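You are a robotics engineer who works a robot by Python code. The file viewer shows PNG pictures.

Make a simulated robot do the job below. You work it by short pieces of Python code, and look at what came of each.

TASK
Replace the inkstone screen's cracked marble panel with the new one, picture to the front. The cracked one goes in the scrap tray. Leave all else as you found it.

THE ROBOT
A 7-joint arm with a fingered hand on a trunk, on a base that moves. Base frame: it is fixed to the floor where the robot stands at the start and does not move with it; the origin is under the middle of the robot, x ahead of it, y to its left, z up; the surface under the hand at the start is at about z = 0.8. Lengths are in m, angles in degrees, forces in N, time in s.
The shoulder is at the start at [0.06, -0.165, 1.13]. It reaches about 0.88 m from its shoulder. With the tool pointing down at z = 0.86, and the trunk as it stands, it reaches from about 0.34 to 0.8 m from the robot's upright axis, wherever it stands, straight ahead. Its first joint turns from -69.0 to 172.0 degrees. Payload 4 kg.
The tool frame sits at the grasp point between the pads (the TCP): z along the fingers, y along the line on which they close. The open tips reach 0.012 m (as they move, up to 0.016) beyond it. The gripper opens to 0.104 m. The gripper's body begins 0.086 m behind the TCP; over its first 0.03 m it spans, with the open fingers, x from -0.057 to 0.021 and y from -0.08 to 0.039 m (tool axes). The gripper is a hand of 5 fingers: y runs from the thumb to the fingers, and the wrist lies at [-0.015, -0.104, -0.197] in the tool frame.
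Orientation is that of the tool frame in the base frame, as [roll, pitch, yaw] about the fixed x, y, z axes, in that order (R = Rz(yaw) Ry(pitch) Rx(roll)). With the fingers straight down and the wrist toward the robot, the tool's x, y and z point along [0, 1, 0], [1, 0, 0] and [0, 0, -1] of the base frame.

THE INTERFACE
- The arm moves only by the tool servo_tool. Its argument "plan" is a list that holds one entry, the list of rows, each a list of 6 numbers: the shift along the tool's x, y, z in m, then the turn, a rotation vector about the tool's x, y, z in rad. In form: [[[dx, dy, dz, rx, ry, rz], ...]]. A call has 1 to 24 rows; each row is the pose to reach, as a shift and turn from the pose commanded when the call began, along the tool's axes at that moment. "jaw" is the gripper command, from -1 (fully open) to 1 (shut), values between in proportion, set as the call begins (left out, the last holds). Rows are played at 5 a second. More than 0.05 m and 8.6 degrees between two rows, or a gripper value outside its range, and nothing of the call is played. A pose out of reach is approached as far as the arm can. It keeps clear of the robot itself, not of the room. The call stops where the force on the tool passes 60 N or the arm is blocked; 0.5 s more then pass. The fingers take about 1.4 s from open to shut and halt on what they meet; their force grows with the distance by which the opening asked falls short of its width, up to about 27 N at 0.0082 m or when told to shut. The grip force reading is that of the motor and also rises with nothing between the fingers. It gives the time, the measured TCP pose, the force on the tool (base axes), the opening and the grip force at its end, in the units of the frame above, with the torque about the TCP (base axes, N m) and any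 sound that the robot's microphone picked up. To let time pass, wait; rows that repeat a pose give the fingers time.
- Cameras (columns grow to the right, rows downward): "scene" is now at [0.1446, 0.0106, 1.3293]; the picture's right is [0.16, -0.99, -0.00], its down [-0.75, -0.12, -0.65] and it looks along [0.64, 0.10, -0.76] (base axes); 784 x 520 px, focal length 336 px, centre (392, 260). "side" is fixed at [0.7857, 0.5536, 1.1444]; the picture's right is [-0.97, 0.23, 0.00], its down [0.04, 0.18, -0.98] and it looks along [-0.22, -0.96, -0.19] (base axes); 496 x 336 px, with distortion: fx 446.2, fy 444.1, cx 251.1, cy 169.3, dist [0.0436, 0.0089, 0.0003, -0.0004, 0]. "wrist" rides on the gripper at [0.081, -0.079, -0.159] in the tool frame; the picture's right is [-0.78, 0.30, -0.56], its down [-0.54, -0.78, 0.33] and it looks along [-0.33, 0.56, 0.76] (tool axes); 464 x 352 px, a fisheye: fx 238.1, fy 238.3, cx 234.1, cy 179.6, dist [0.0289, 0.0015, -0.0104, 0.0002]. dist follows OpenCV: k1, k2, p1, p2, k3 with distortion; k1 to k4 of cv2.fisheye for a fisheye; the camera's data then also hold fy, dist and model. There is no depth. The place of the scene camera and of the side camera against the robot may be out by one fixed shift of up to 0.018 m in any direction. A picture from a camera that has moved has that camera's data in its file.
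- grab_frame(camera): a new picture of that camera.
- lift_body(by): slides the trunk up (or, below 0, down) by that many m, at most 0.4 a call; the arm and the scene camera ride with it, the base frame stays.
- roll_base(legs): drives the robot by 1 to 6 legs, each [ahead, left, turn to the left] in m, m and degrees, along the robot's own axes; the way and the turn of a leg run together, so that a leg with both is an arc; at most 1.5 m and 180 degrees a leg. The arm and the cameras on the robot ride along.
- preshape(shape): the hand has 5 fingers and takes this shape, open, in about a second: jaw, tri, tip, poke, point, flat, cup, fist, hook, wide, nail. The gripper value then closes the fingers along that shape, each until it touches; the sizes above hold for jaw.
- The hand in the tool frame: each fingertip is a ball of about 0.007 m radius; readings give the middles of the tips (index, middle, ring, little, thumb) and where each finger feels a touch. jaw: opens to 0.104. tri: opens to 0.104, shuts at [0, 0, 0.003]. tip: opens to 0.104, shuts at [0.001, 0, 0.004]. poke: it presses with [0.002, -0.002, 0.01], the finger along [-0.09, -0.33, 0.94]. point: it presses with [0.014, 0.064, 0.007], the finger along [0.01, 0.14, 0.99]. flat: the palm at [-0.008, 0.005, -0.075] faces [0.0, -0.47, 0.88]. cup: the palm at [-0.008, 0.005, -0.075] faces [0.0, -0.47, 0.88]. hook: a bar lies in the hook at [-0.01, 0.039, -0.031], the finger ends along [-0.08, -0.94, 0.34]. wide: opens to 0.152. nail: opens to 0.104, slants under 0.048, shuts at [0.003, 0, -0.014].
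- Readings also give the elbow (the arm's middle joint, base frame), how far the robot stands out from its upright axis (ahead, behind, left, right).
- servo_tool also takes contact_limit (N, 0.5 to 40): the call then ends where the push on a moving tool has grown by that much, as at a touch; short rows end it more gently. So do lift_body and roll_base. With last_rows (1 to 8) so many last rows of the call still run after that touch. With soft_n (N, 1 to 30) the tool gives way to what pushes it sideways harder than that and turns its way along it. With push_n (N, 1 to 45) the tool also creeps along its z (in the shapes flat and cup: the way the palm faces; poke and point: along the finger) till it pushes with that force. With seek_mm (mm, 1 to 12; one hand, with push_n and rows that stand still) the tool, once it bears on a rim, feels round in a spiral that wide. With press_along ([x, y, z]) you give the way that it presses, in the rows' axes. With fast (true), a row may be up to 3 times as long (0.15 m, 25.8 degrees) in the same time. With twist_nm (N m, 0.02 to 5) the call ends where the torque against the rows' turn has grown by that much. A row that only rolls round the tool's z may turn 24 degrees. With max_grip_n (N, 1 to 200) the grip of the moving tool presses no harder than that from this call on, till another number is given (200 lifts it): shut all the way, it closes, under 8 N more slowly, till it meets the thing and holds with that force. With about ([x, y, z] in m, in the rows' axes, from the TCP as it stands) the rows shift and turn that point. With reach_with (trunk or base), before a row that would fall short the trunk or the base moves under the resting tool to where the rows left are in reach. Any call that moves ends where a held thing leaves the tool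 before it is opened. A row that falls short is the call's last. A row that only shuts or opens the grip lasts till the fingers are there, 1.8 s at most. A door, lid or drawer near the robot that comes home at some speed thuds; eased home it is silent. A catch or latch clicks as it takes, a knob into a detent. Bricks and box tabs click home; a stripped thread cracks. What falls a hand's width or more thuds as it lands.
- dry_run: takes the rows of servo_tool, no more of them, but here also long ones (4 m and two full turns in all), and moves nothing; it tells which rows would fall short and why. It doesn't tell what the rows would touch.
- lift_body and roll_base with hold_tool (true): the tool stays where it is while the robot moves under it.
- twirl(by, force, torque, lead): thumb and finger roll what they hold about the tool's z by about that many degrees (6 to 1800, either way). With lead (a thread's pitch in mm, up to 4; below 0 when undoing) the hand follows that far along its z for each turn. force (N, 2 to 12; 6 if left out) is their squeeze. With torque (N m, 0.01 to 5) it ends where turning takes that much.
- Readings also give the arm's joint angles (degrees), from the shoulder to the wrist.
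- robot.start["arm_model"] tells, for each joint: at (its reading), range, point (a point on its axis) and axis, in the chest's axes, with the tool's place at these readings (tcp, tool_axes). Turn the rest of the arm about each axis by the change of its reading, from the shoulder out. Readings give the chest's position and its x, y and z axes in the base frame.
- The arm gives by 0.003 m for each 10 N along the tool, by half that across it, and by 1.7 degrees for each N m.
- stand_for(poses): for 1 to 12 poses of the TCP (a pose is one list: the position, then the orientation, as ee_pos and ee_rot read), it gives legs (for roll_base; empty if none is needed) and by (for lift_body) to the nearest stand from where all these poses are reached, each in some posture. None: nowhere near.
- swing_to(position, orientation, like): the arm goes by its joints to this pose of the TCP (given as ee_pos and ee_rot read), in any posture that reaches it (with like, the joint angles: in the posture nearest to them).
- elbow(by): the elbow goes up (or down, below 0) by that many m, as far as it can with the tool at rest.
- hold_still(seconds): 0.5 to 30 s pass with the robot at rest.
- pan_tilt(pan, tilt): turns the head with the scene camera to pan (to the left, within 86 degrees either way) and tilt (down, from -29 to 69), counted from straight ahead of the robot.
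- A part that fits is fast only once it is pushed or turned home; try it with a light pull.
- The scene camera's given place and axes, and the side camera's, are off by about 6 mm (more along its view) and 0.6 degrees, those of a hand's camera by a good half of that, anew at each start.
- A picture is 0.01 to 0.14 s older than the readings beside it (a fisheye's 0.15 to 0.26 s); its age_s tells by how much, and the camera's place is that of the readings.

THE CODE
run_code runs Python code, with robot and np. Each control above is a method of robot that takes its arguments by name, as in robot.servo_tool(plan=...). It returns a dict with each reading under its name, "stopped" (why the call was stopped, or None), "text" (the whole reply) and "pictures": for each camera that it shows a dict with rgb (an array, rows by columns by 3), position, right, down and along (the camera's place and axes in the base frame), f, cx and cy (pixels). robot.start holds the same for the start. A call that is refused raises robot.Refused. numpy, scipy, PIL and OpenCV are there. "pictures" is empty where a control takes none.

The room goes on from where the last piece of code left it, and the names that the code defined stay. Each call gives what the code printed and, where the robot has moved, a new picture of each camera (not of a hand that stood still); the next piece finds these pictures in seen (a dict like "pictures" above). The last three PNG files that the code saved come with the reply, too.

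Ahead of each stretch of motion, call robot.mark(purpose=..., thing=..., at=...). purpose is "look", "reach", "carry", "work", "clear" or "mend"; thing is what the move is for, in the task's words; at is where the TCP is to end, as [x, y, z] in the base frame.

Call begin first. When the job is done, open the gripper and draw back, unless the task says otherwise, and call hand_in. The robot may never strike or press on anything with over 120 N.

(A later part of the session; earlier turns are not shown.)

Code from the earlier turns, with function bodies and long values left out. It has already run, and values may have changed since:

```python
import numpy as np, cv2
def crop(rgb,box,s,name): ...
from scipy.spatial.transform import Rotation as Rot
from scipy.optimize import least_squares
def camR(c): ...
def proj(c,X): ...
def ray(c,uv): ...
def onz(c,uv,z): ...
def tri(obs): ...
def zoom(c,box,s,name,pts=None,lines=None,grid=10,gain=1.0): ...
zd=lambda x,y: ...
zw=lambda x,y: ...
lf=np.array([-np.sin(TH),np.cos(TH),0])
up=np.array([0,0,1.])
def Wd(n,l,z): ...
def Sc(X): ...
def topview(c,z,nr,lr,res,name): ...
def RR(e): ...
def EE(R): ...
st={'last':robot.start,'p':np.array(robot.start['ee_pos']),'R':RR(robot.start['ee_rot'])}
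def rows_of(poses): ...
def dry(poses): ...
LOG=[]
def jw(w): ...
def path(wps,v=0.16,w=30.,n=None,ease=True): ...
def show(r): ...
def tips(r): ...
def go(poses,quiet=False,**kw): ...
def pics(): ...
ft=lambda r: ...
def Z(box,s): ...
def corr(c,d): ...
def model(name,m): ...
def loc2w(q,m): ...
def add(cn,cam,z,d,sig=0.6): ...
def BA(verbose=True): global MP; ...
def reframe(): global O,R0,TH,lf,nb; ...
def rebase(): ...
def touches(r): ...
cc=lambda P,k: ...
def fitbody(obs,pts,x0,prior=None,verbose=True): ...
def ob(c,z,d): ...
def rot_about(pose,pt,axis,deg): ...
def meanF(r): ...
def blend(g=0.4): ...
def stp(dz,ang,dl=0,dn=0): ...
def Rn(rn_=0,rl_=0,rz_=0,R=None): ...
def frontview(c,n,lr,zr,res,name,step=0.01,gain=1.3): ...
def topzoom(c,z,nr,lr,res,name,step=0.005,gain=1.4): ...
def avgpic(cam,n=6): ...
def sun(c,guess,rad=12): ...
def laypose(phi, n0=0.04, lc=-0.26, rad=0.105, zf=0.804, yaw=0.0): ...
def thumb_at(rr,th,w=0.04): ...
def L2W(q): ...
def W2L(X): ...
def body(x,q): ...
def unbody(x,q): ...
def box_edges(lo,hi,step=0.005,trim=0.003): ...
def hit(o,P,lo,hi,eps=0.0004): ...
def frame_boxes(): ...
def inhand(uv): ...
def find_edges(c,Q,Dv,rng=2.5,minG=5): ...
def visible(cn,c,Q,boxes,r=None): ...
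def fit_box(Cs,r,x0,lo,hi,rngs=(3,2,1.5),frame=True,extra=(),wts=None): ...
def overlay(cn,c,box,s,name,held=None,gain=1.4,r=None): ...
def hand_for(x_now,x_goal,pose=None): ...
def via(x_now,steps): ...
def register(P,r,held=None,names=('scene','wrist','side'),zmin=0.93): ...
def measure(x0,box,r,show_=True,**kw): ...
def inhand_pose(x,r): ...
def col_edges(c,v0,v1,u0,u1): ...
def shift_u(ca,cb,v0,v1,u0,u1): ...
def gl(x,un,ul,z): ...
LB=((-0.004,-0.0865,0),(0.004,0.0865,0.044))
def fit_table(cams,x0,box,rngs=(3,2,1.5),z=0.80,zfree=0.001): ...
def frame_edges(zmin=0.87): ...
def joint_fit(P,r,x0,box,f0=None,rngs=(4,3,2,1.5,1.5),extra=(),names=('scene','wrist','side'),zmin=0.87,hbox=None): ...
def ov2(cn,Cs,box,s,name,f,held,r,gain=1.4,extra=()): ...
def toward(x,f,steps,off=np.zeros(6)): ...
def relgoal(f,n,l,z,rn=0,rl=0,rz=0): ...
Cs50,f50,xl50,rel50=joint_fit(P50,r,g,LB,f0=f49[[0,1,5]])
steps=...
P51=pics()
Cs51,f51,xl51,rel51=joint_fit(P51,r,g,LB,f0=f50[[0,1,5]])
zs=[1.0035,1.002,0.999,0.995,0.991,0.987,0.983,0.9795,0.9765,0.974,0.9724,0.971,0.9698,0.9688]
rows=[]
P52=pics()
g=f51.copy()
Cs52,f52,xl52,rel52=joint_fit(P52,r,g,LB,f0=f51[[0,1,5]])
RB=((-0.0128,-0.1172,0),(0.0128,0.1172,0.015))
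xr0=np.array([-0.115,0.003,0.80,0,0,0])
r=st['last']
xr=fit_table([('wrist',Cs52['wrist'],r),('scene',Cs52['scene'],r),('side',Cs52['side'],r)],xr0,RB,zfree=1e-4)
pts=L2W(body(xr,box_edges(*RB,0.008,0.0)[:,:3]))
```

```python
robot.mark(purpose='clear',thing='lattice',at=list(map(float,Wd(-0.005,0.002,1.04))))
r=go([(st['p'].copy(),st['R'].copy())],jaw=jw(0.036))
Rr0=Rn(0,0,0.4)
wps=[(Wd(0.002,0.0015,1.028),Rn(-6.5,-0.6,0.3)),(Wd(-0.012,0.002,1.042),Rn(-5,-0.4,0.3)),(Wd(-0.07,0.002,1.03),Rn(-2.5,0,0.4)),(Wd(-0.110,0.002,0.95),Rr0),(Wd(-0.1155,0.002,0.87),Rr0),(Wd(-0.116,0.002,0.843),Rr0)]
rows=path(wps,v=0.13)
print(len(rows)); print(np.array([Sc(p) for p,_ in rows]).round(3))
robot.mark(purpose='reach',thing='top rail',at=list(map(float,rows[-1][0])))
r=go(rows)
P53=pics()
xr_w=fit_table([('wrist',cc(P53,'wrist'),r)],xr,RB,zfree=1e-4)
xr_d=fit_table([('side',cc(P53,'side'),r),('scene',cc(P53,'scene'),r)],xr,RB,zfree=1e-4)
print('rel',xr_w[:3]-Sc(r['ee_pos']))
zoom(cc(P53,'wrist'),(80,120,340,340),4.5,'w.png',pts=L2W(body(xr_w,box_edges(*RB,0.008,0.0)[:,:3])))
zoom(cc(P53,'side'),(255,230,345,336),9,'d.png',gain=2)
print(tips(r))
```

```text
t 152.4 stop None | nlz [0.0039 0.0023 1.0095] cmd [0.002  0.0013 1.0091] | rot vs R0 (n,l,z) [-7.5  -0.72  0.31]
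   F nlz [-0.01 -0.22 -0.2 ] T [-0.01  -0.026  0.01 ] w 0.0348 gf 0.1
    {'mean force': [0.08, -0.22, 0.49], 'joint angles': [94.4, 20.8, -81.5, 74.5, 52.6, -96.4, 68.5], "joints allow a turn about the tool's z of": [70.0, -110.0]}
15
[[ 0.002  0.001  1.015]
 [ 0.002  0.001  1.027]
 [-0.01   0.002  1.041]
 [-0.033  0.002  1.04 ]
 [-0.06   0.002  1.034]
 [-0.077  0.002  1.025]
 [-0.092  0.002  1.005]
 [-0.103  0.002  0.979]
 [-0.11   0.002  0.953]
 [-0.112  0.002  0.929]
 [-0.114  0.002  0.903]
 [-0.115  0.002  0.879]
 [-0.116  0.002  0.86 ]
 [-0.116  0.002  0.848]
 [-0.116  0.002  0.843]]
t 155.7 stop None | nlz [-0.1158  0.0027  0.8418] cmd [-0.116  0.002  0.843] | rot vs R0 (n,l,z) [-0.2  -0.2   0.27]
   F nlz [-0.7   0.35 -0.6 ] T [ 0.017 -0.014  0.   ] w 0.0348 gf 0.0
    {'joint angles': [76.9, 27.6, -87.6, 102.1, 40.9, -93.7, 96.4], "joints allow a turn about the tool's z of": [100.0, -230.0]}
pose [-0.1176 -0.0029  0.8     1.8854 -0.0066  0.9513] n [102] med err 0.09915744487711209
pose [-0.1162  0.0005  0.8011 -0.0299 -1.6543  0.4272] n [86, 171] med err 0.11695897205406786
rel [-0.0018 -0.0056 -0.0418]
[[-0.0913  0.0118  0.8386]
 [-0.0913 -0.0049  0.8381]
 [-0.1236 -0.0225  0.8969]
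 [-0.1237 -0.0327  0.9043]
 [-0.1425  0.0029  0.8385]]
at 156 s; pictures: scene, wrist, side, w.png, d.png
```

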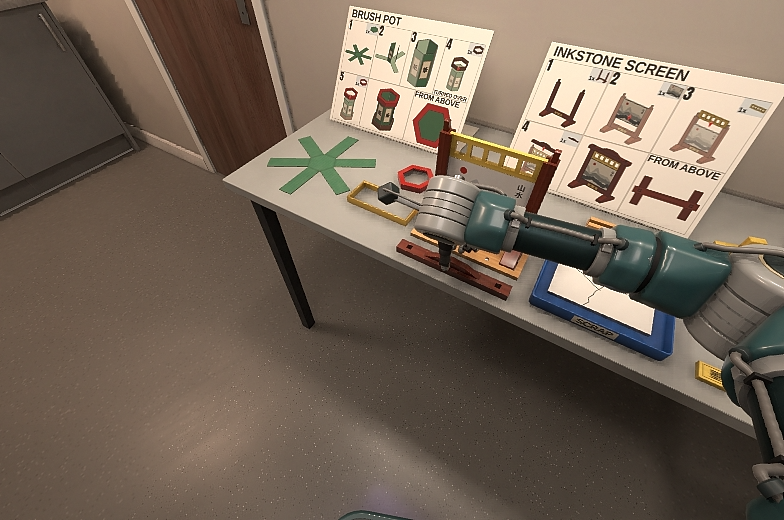

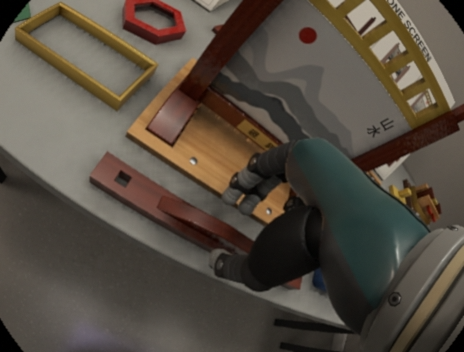

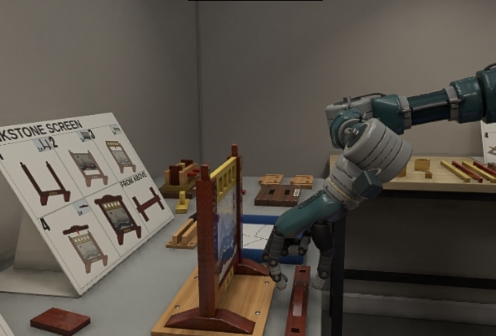

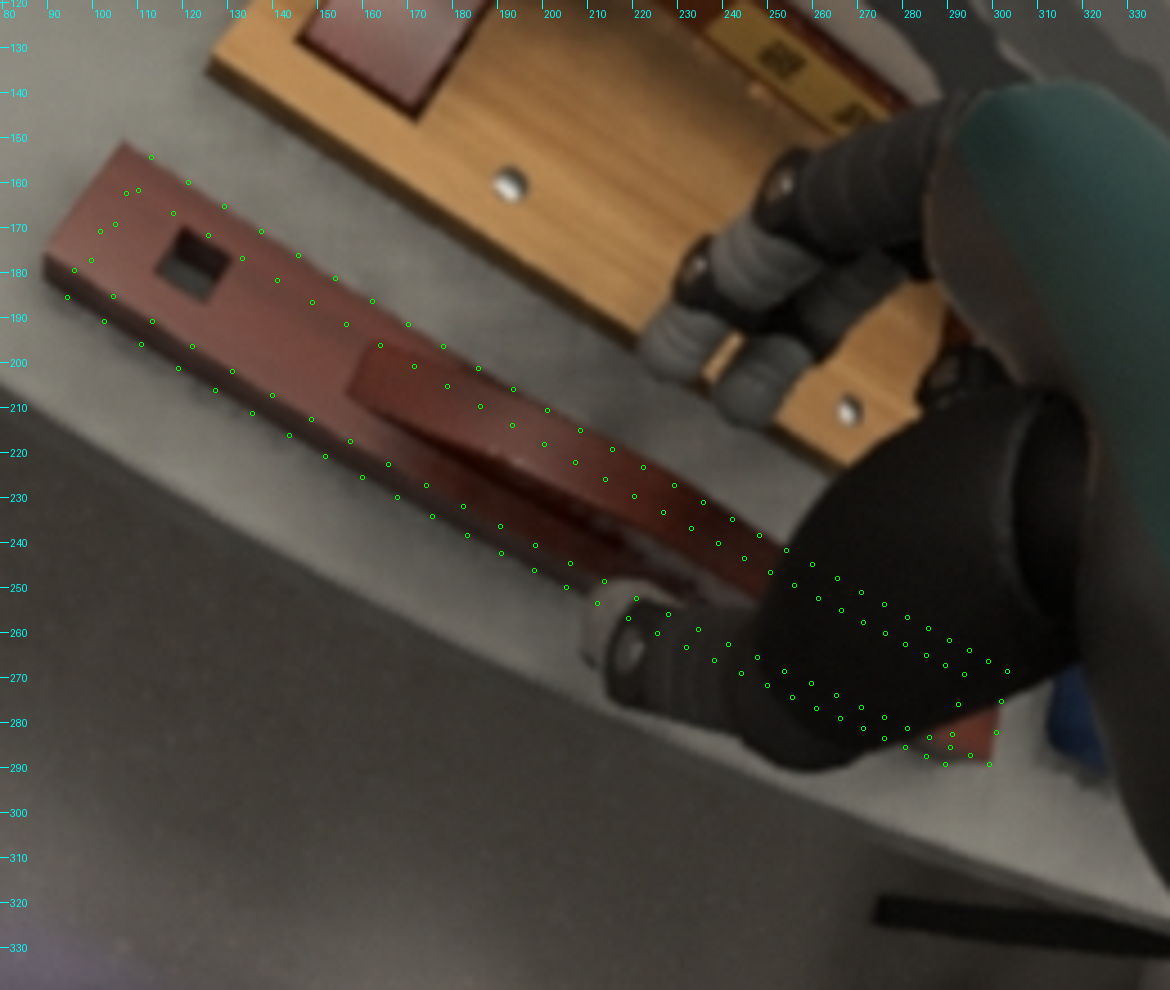

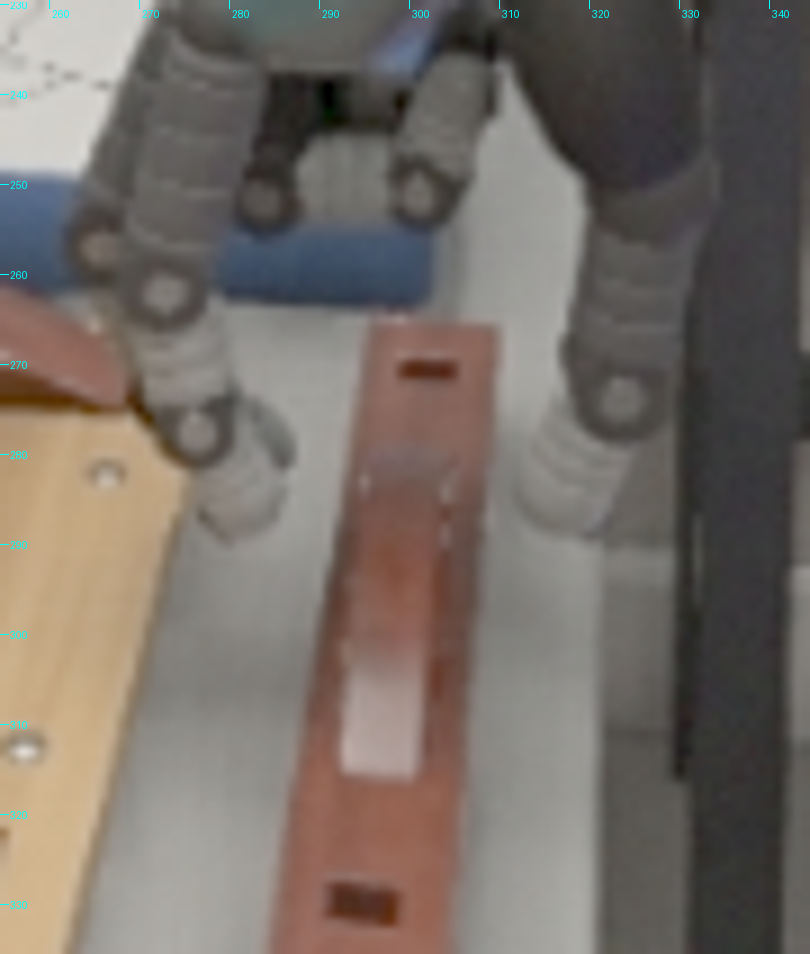

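```python
c=cc(P53,'wrist')
im=avgpic('wrist',6); c['rgb']=im['rgb'] if isinstance(im,dict) else im
def fit_flat(cams,x0,box,rngs=(3,2,1.5),z=0.80):
    E=box_edges(*box,0.002,0.002); x=np.array(x0,float)
    full=lambda v:np.array([v[0],v[1],z,0,0,v[2]]); v=x[[0,1,5]]
    for rng in rngs:
        data=[]; x=full(v)
        for cn,c,r_ in cams:
            Q=body(x,E[:,:3]); Dv=Rot.from_rotvec(x[3:6],degrees=True).apply(E[:,3:])
            vis=visible(cn,c,Q,[(x,box),(x,CREST)],r_)
            if vis.sum()<3: continue
            ok,m,nr,w=find_edges(c,Q[vis],Dv[vis],rng); data.append((c,E[vis][ok,:3],m[ok],nr[ok],w[ok]))
        s=least_squares(lambda v:np.concatenate([((proj(c,L2W(body(full(v),q)))-m)*nr).sum(1)*w/0.4 for c,q,m,nr,w in data]),v,x_scale=[1e-3,1e-3,.5],loss='cauchy'); v=s.x
    print('pose',full(v),'n',[len(d[1]) for d in data],'med err',np.median(np.abs(s.fun))*0.4)
    return full(v)
CREST=((-0.007,-0.05,0.015),(0.007,0.05,0.028))
xr_w=fit_flat([('wrist',c,r)],[-0.117,0.0035,0.8,0,0,0.5],RB)
pts=np.vstack([box_edges(*RB,0.004,0.0)[:,:3],box_edges((-0.0055,0.0885,0),(0.0055,0.1,0.015),0.002,0.0)[:,:3]])
zoom(c,(80,140,170,215),13,'w.png',pts=L2W(body(xr_w,pts)),gain=1.8)
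zoom(c,(80,140,170,215),13,'w2.png',gain=1.8)
zoom(c,(260,250,320,300),13,'w3.png',pts=L2W(body(xr_w,pts)),gain=1.8)
```

```text
pose [-0.1177  0.0036  0.8     0.      0.      0.2468] n [220] med err 0.1682143721317355
at 156 s; pictures: w.png, w2.png, w3.png
```

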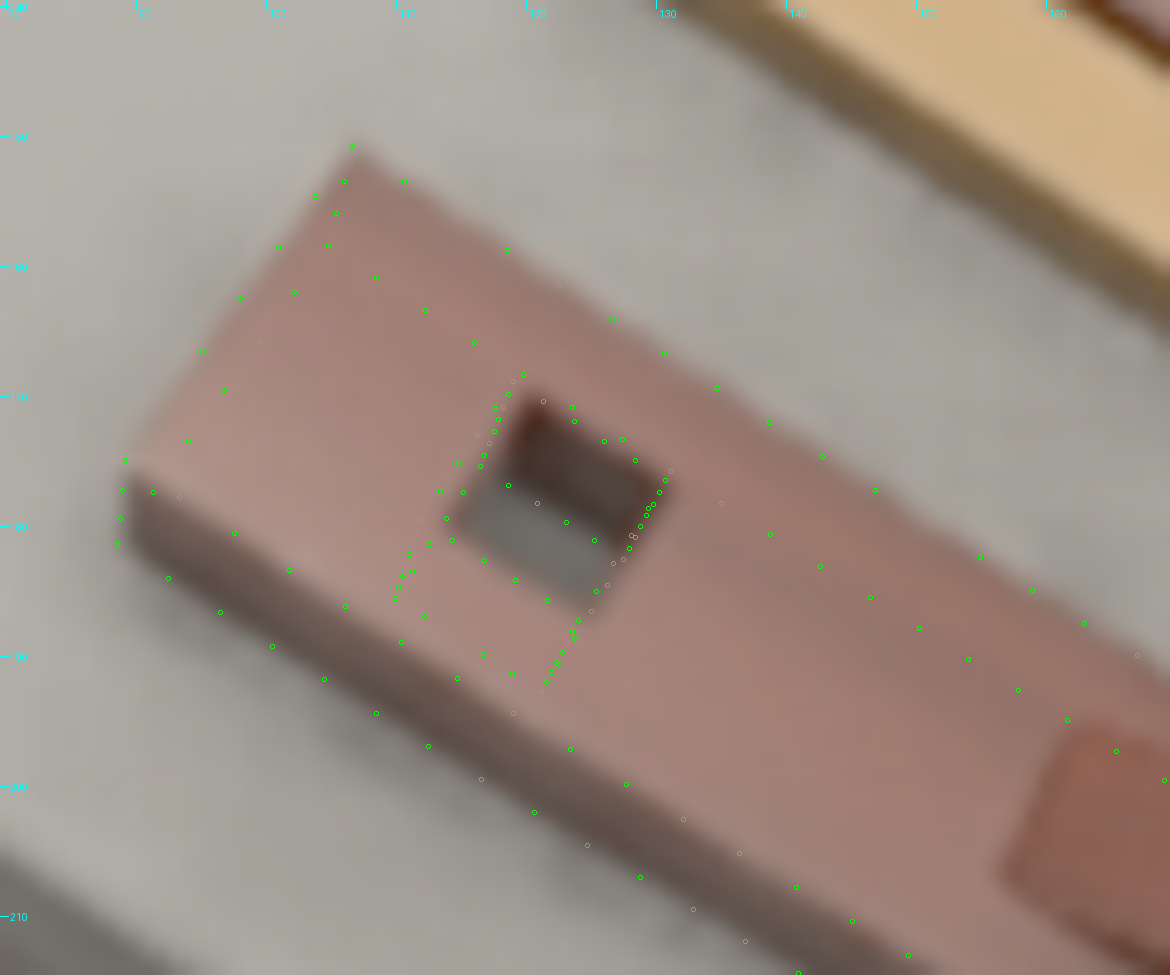

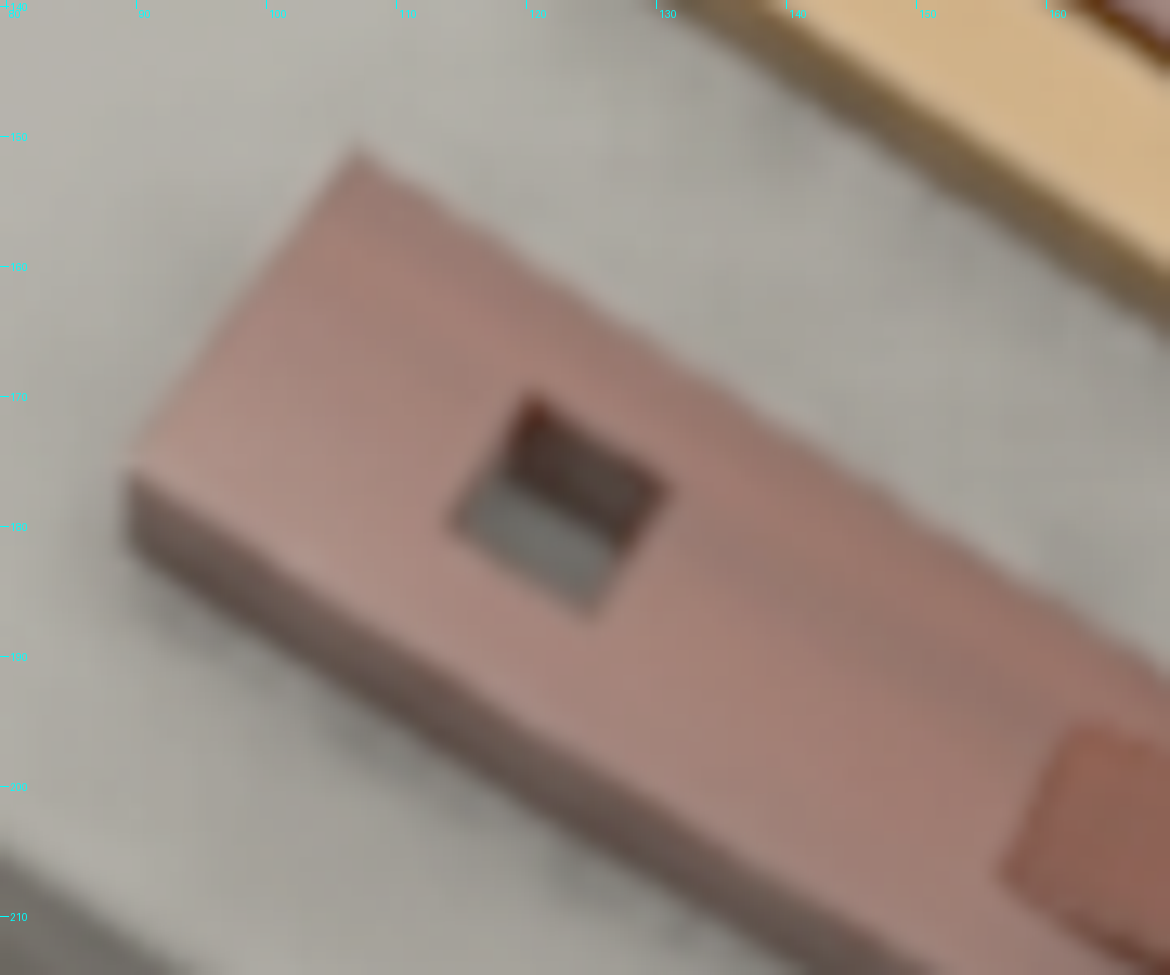

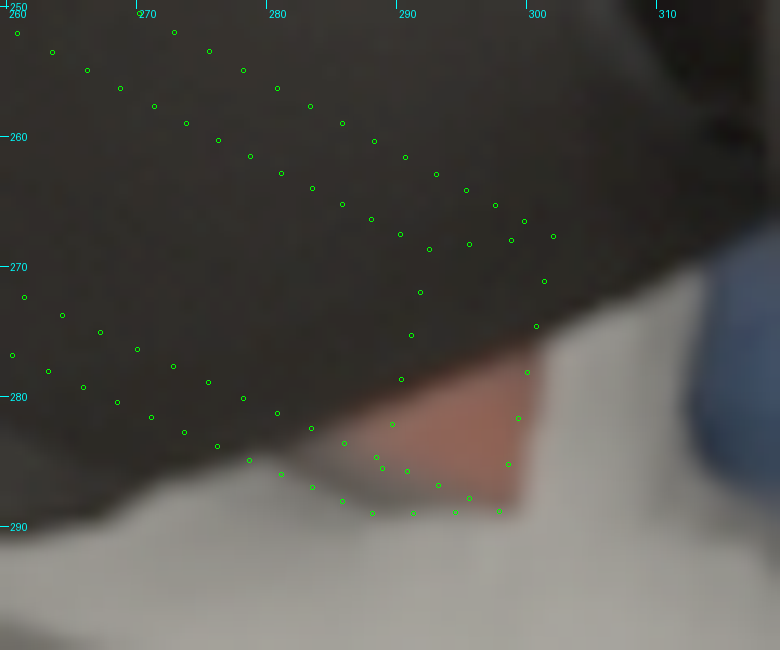

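```python
z=Z((80,140,170,215),13)
def onplane(c,uv,zz):
    s=least_squares(lambda q:proj(c,Wd(q[0],q[1],zz))[0]-uv,[-0.11,0.05],x_scale=1e-3); return np.r_[s.x,zz]
for nm,uv in dict(mBL=(530,388),mBR=(678,487),mFR=(590,620),mFL=(443,522),BL=(357,143),FL=(125,463),cB=(1078,715),cF=(997,880)).items():
    print(nm,unbody(xr_w,onplane(c,z(*uv),0.815))[0].round(4))
print('bottom edge of mortise back wall',unbody(xr_w,onplane(c,z(500,475),0.80))[0].round(4),unbody(xr_w,onplane(c,z(620,555),0.80))[0].round(4))
z3=Z((260,250,320,300),13)
print('FR',unbody(xr_w,onplane(c,z3(520,517),0.815))[0].round(4))
print('rel to hand',xr_w[:3]-Sc(r['ee_pos']))
```

```text
mBL [0.0057 0.0989 0.015 ]
mBR [0.0056 0.0876 0.015 ]
mFR [-0.0051  0.0879  0.015 ]
mFL [-0.0049  0.0988  0.015 ]
BL [0.0132 0.1171 0.015 ]
FL [-0.0129  0.1171  0.015 ]
cB [0.007  0.0582 0.015 ]
cF [-0.0056  0.0579  0.015 ]
bottom edge of mortise back wall [0.0058 0.0986 0.    ] [0.0056 0.0889 0.    ]
FR [-0.0125 -0.12    0.015 ]
rel to hand [-0.0019  0.0009 -0.0418]
at 156 s; pictures: none, as the robot has not moved
```

```python
RB=((-0.013,-0.1182,0),(0.013,0.1182,0.015))
CREST=((-0.0063,-0.05,0.015),(0.0063,0.05,0.028))
Rr0=Rn(0,0,0.4)
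rows=path([(Wd(-0.1168,0.0019,0.828),Rr0),(Wd(-0.1170,0.0019,0.8130),Rr0)],n=7)
robot.mark(purpose='reach',thing='top rail',at=list(map(float,rows[-1][0])))
r=go(rows,contact_limit=4)
print(tips(r))
P54=pics()
xr_w=fit_flat([('wrist',cc(P54,'wrist'),r)],[-0.1175,0.0025,0.8,0,0,0.3],RB)
print('rel to hand',xr_w[:3]-Sc(r['ee_pos']))
zoom(cc(P54,'wrist'),(80,110,340,330),4.5,'w.png',pts=L2W(body(xr_w,box_edges(*RB,0.008,0.0)[:,:3])))
zoom(cc(P54,'side'),(255,240,345,336),9,'d.png',gain=2)
```

```text
t 157.7 stop None | nlz [-0.1173  0.0019  0.8122] cmd [-0.117   0.0019  0.813 ] | rot vs R0 (n,l,z) [-0.1  -0.1   0.27]
   F nlz [-0.12 -0.49  0.7 ] T [-0.018 -0.008  0.02 ] w 0.0349 gf 0.1
    {'touch': [None, None, None, None, [0.0038, -0.0297, 0.0124]], 'joint angles': [75.1, 27.3, -90.0, 100.7, 38.8, -91.0, 97.9], "joints allow a turn about the tool's z of": [100.0, -230.0]}
[[-0.0929  0.011   0.8089]
 [-0.0929 -0.0057  0.8085]
 [-0.125  -0.0234  0.8672]
 [-0.1252 -0.0336  0.8746]
 [-0.1436  0.0017  0.8095]]
pose [-0.1172  0.0023  0.8     0.      0.      0.2836] n [189] med err 0.14749678640509167
rel to hand [ 0.0001  0.0003 -0.0122]
at 158 s; pictures: scene, wrist, side, w.png, d.png
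```

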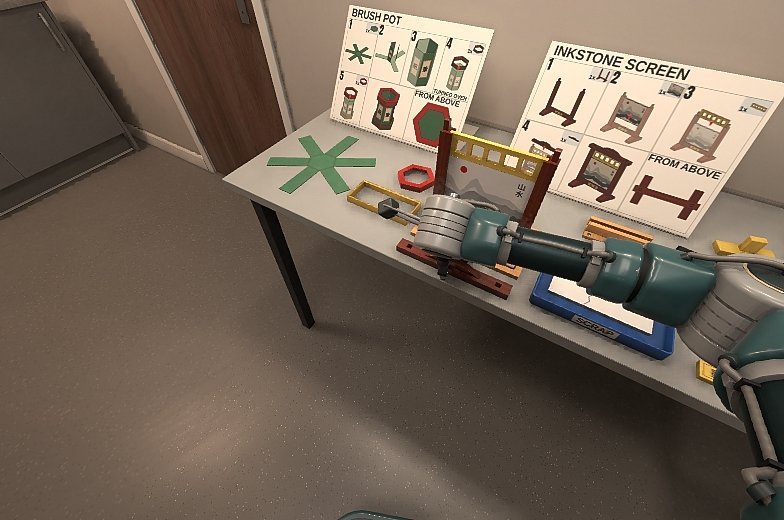

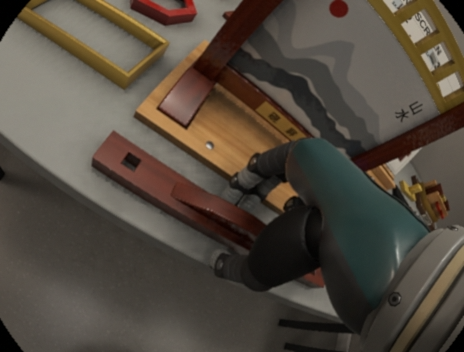

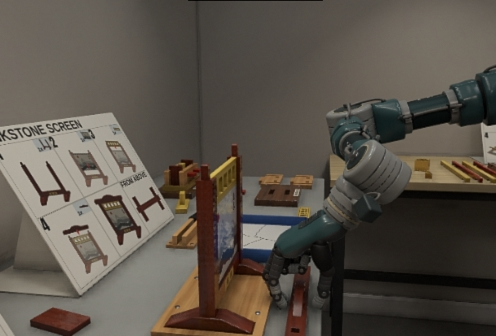

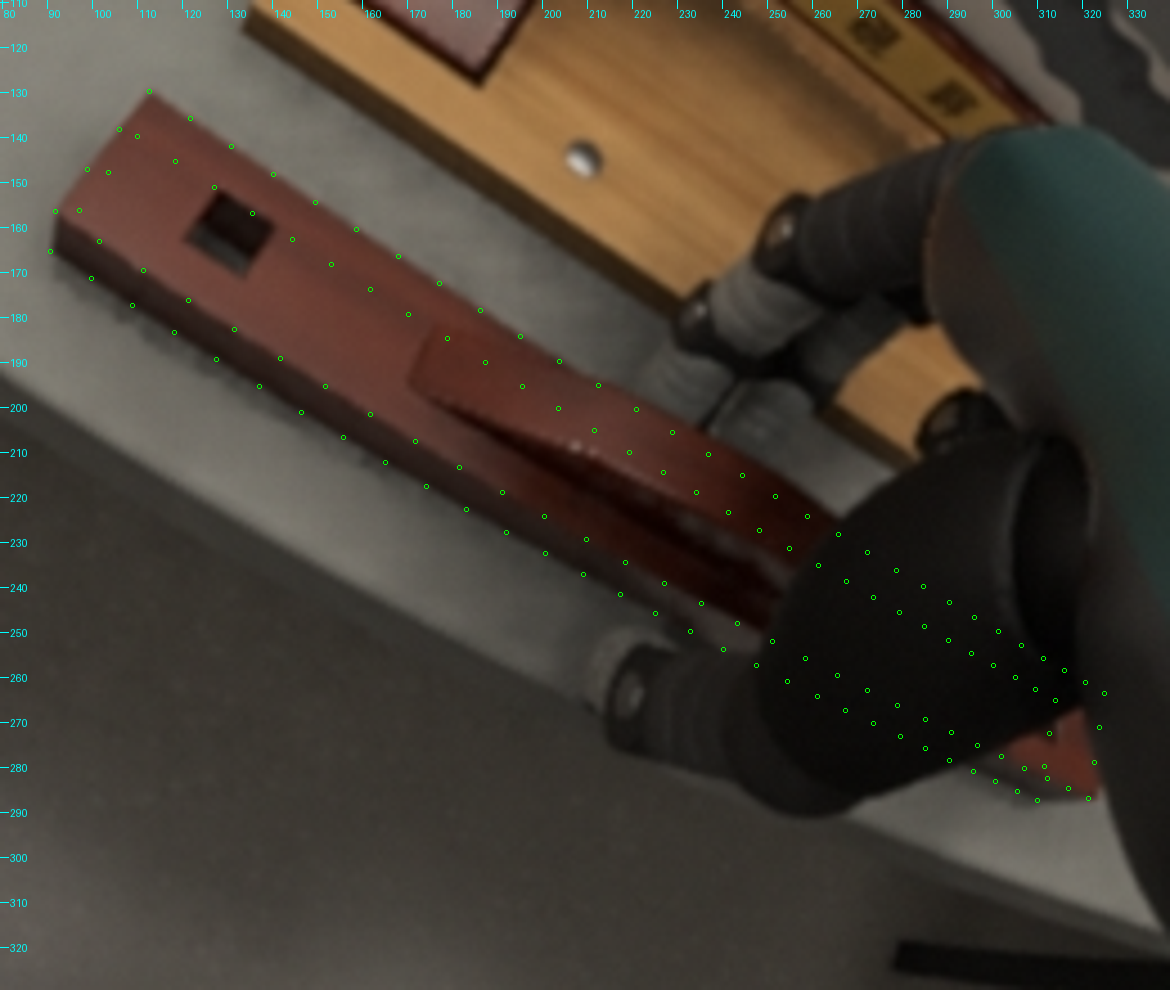

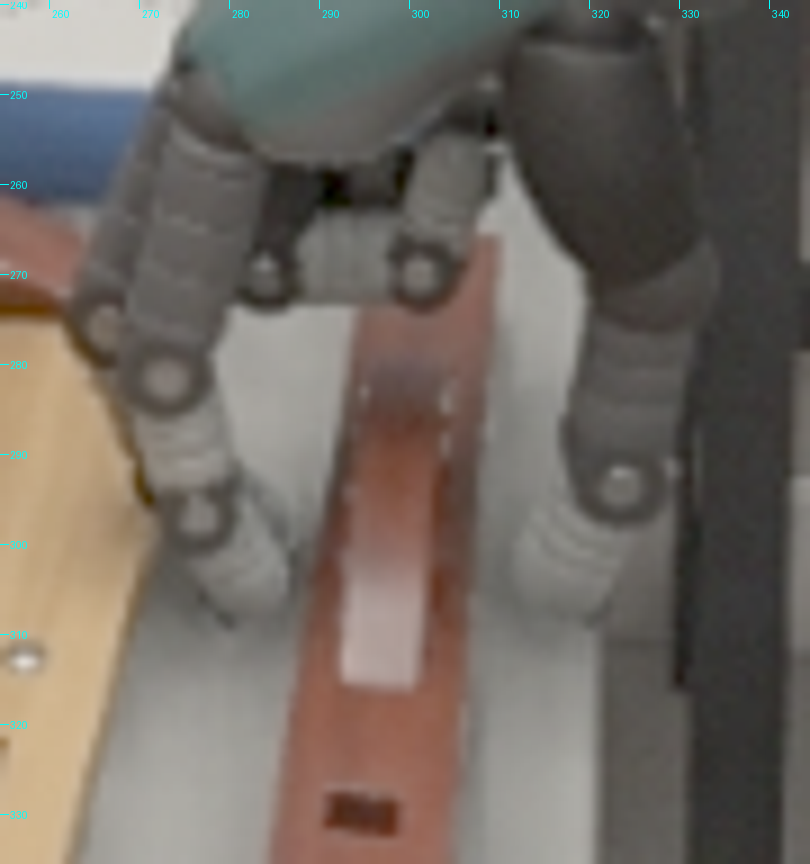

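```python
p=st['p']+up*0.0008
robot.mark(purpose='reach',thing='top rail',at=list(map(float,p)))
r=go([(p,st['R'].copy())],jaw=1,max_grip_n=8)
print(tips(r)); print(touches(r))
P55=pics()
xr_w=fit_flat([('wrist',cc(P55,'wrist'),r)],xr_w,RB)
print('rel to hand',xr_w[:3]-Sc(r['ee_pos']))
zoom(cc(P55,'wrist'),(80,110,340,330),4.5,'w.png',pts=L2W(body(xr_w,box_edges(*RB,0.008,0.0)[:,:3])))
zoom(cc(P55,'side'),(255,240,345,336),9,'d.png',gain=2)
```

```text
t 158.4 stop None | nlz [-0.1156  0.0033  0.8155] cmd [-0.117   0.0019  0.8138] | rot vs R0 (n,l,z) [-0.2  -0.2   0.27]
   F nlz [-0.1  -0.26  0.7 ] T [-0.017  0.014  0.02 ] w 0.0196 gf 3.3
    {'touch': [[0.009, 0.0125, 0.0048], [-0.0077, 0.0127, 0.0041], None, None, [-0.0005, -0.0129, 0.0038]], 'joint angles': [75.1, 27.2, -89.9, 100.7, 38.8, -91.0, 97.8], "joints allow a turn about the tool's z of": [100.0, -230.0]}
[[-0.0968  0.014   0.8105]
 [-0.0975 -0.0046  0.8118]
 [-0.1234 -0.0219  0.8706]
 [-0.1236 -0.0321  0.878 ]
 [-0.1357  0.0036  0.8115]]
[array([-0.1032,  0.0124,  0.8107]), array([-0.1029, -0.0043,  0.8115]), None, None, array([-0.1285,  0.0027,  0.8117])]
pose [-0.1162  0.0028  0.8     0.      0.      0.3532] n [204] med err 0.17741885437499316
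rel to hand [-0.0005 -0.0005 -0.0155]
at 158 s; pictures: scene, wrist, side, w.png, d.png
```

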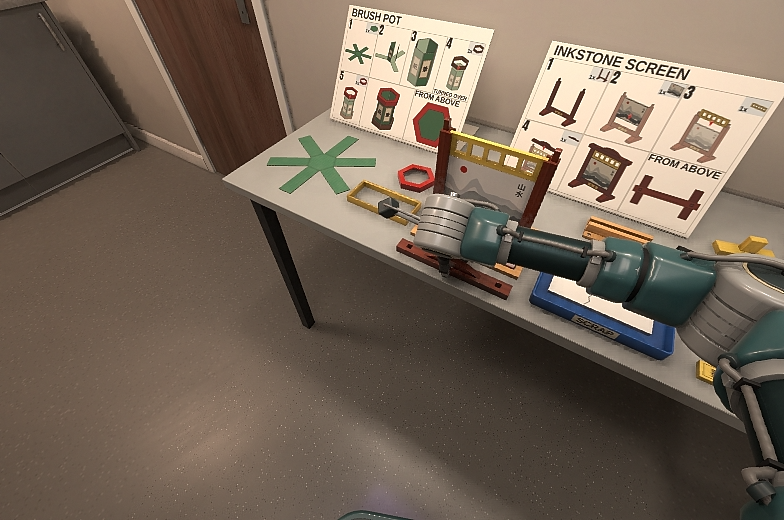

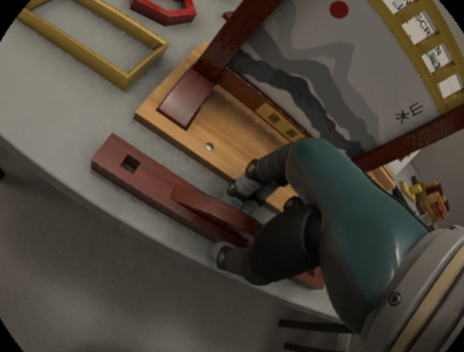

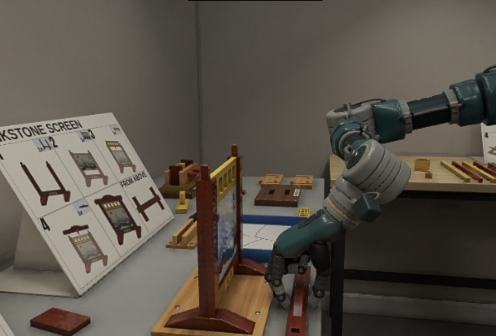

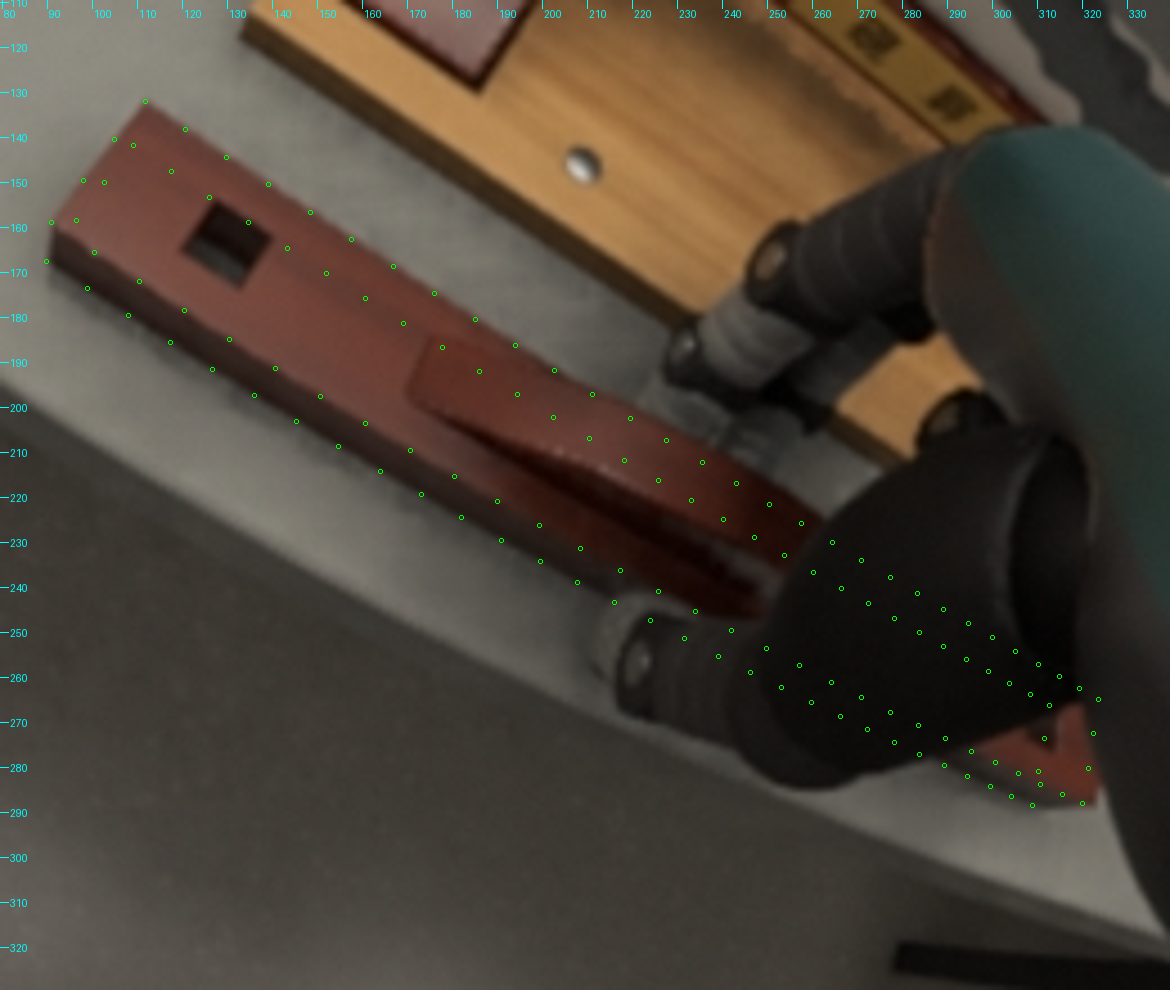

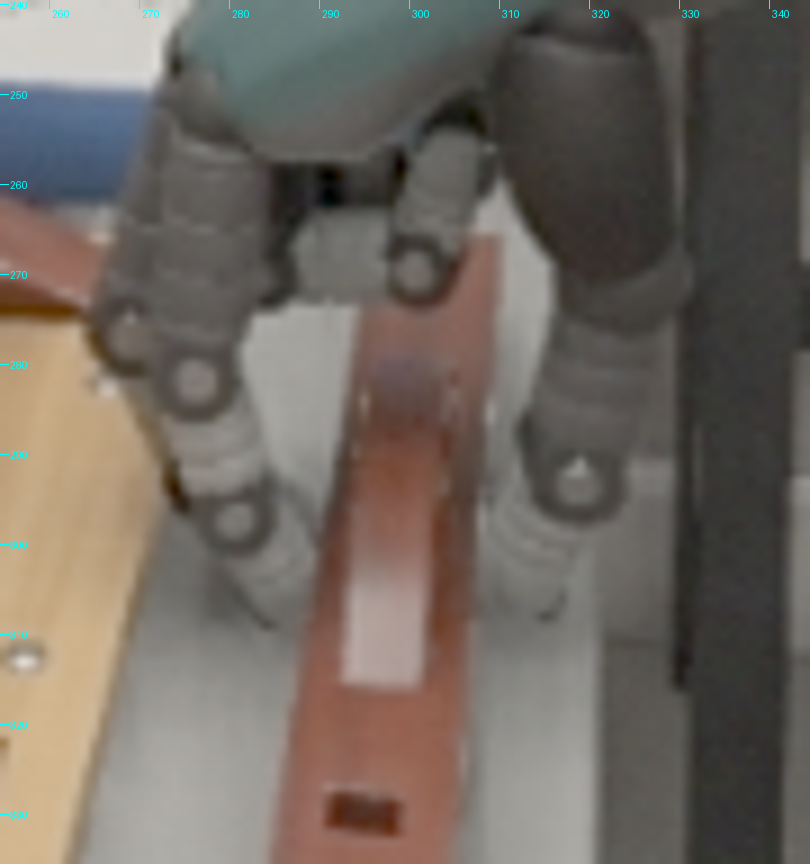

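```python
Rg=Rn(0,0,0.45)
wps=[(st['p']+up*0.004,st['R']),(Wd(-0.1165,0.0019,0.86),st['R']),(Wd(-0.108,0.0015,0.96),Rg),(Wd(-0.065,0.001,1.058),Rg),(Wd(-0.015,0.001,1.064),Rg),(Wd(0.000,0.001,1.056),Rg)]
rows=[(st['p'].copy(),st['R'].copy())]+path(wps,v=0.11,n=22)
print(len(rows)); print(np.array([Sc(p) for p,_ in rows]).round(3))
robot.mark(purpose='carry',thing='top rail',at=list(map(float,rows[-1][0])))
r=go(rows)
EXTRA=[((-0.004,-0.086,0.851),(0.004,0.086,1.015))]
P56=pics(); h=Sc(r['ee_pos'])
g=np.r_[h+[-0.0005,-0.0005,-0.0138],0,0,0.5]
Cs56,f56,xr56,rel56=joint_fit(P56,r,g,RB,f0=f52[[0,1,5]],extra=[CREST])
ov2('wrist',Cs56,(60,100,350,320),4.2,'w.png',f56,(xr56,RB),r,extra=[CREST])
ov2('scene',Cs56,(420,80,595,190),7,'s.png',f56,(xr56,RB),r,extra=[CREST])
ov2('side',Cs56,(180,110,260,200),10,'d.png',f56,(xr56,RB),r,extra=[CREST])
```

```text
23
[[-0.117  0.002  0.814]
 [-0.117  0.002  0.817]
 [-0.117  0.002  0.823]
 [-0.117  0.002  0.833]
 [-0.117  0.002  0.847]
 [-0.116  0.002  0.863]
 [-0.116  0.002  0.882]
 [-0.115  0.002  0.901]
 [-0.113  0.002  0.919]
 [-0.111  0.002  0.938]
 [-0.109  0.002  0.956]
 [-0.105  0.001  0.974]
 [-0.1    0.001  0.995]
 [-0.094  0.001  1.016]
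 [-0.086  0.001  1.035]
 [-0.076  0.001  1.05 ]
 [-0.065  0.001  1.058]
 [-0.05   0.001  1.061]
 [-0.032  0.001  1.063]
 [-0.017  0.001  1.064]
 [-0.008  0.001  1.062]
 [-0.003  0.001  1.058]
 [ 0.     0.001  1.056]]
t 163.4 stop None | nlz [0.0013 0.0017 1.0559] cmd [0.    0.001 1.056] | rot vs R0 (n,l,z) [-0.2  -0.1   0.27]
   F nlz [-0.04 -0.67 -0.2 ] T [-0.009 -0.004  0.01 ] w 0.0192 gf 7.5
    {'touch': [[0.0089, 0.0119, 0.0047], [-0.009, 0.0127, 0.0038], None, None, [-0.0001, -0.0149, 0.0027]], 'joint angles': [96.6, 23.6, -77.0, 76.5, 56.0, -95.6, 69.5], "joints allow a turn about the tool's z of": [70.0, -120.0]}
frame [-0.0006  0.002   0.4813] held [ 0.0007  0.0005  1.0422 -0.8245 -0.1246 -0.8214] 
rel [ 0.0014 -0.0016  1.0422 -0.825  -0.1212 -1.3027] ends [[0.0041, 0.1166, 1.0406], [-0.0013, -0.1197, 1.0439]] med 0.39
at 163 s; pictures: scene, wrist, side, w.png, s.png, d.png
```

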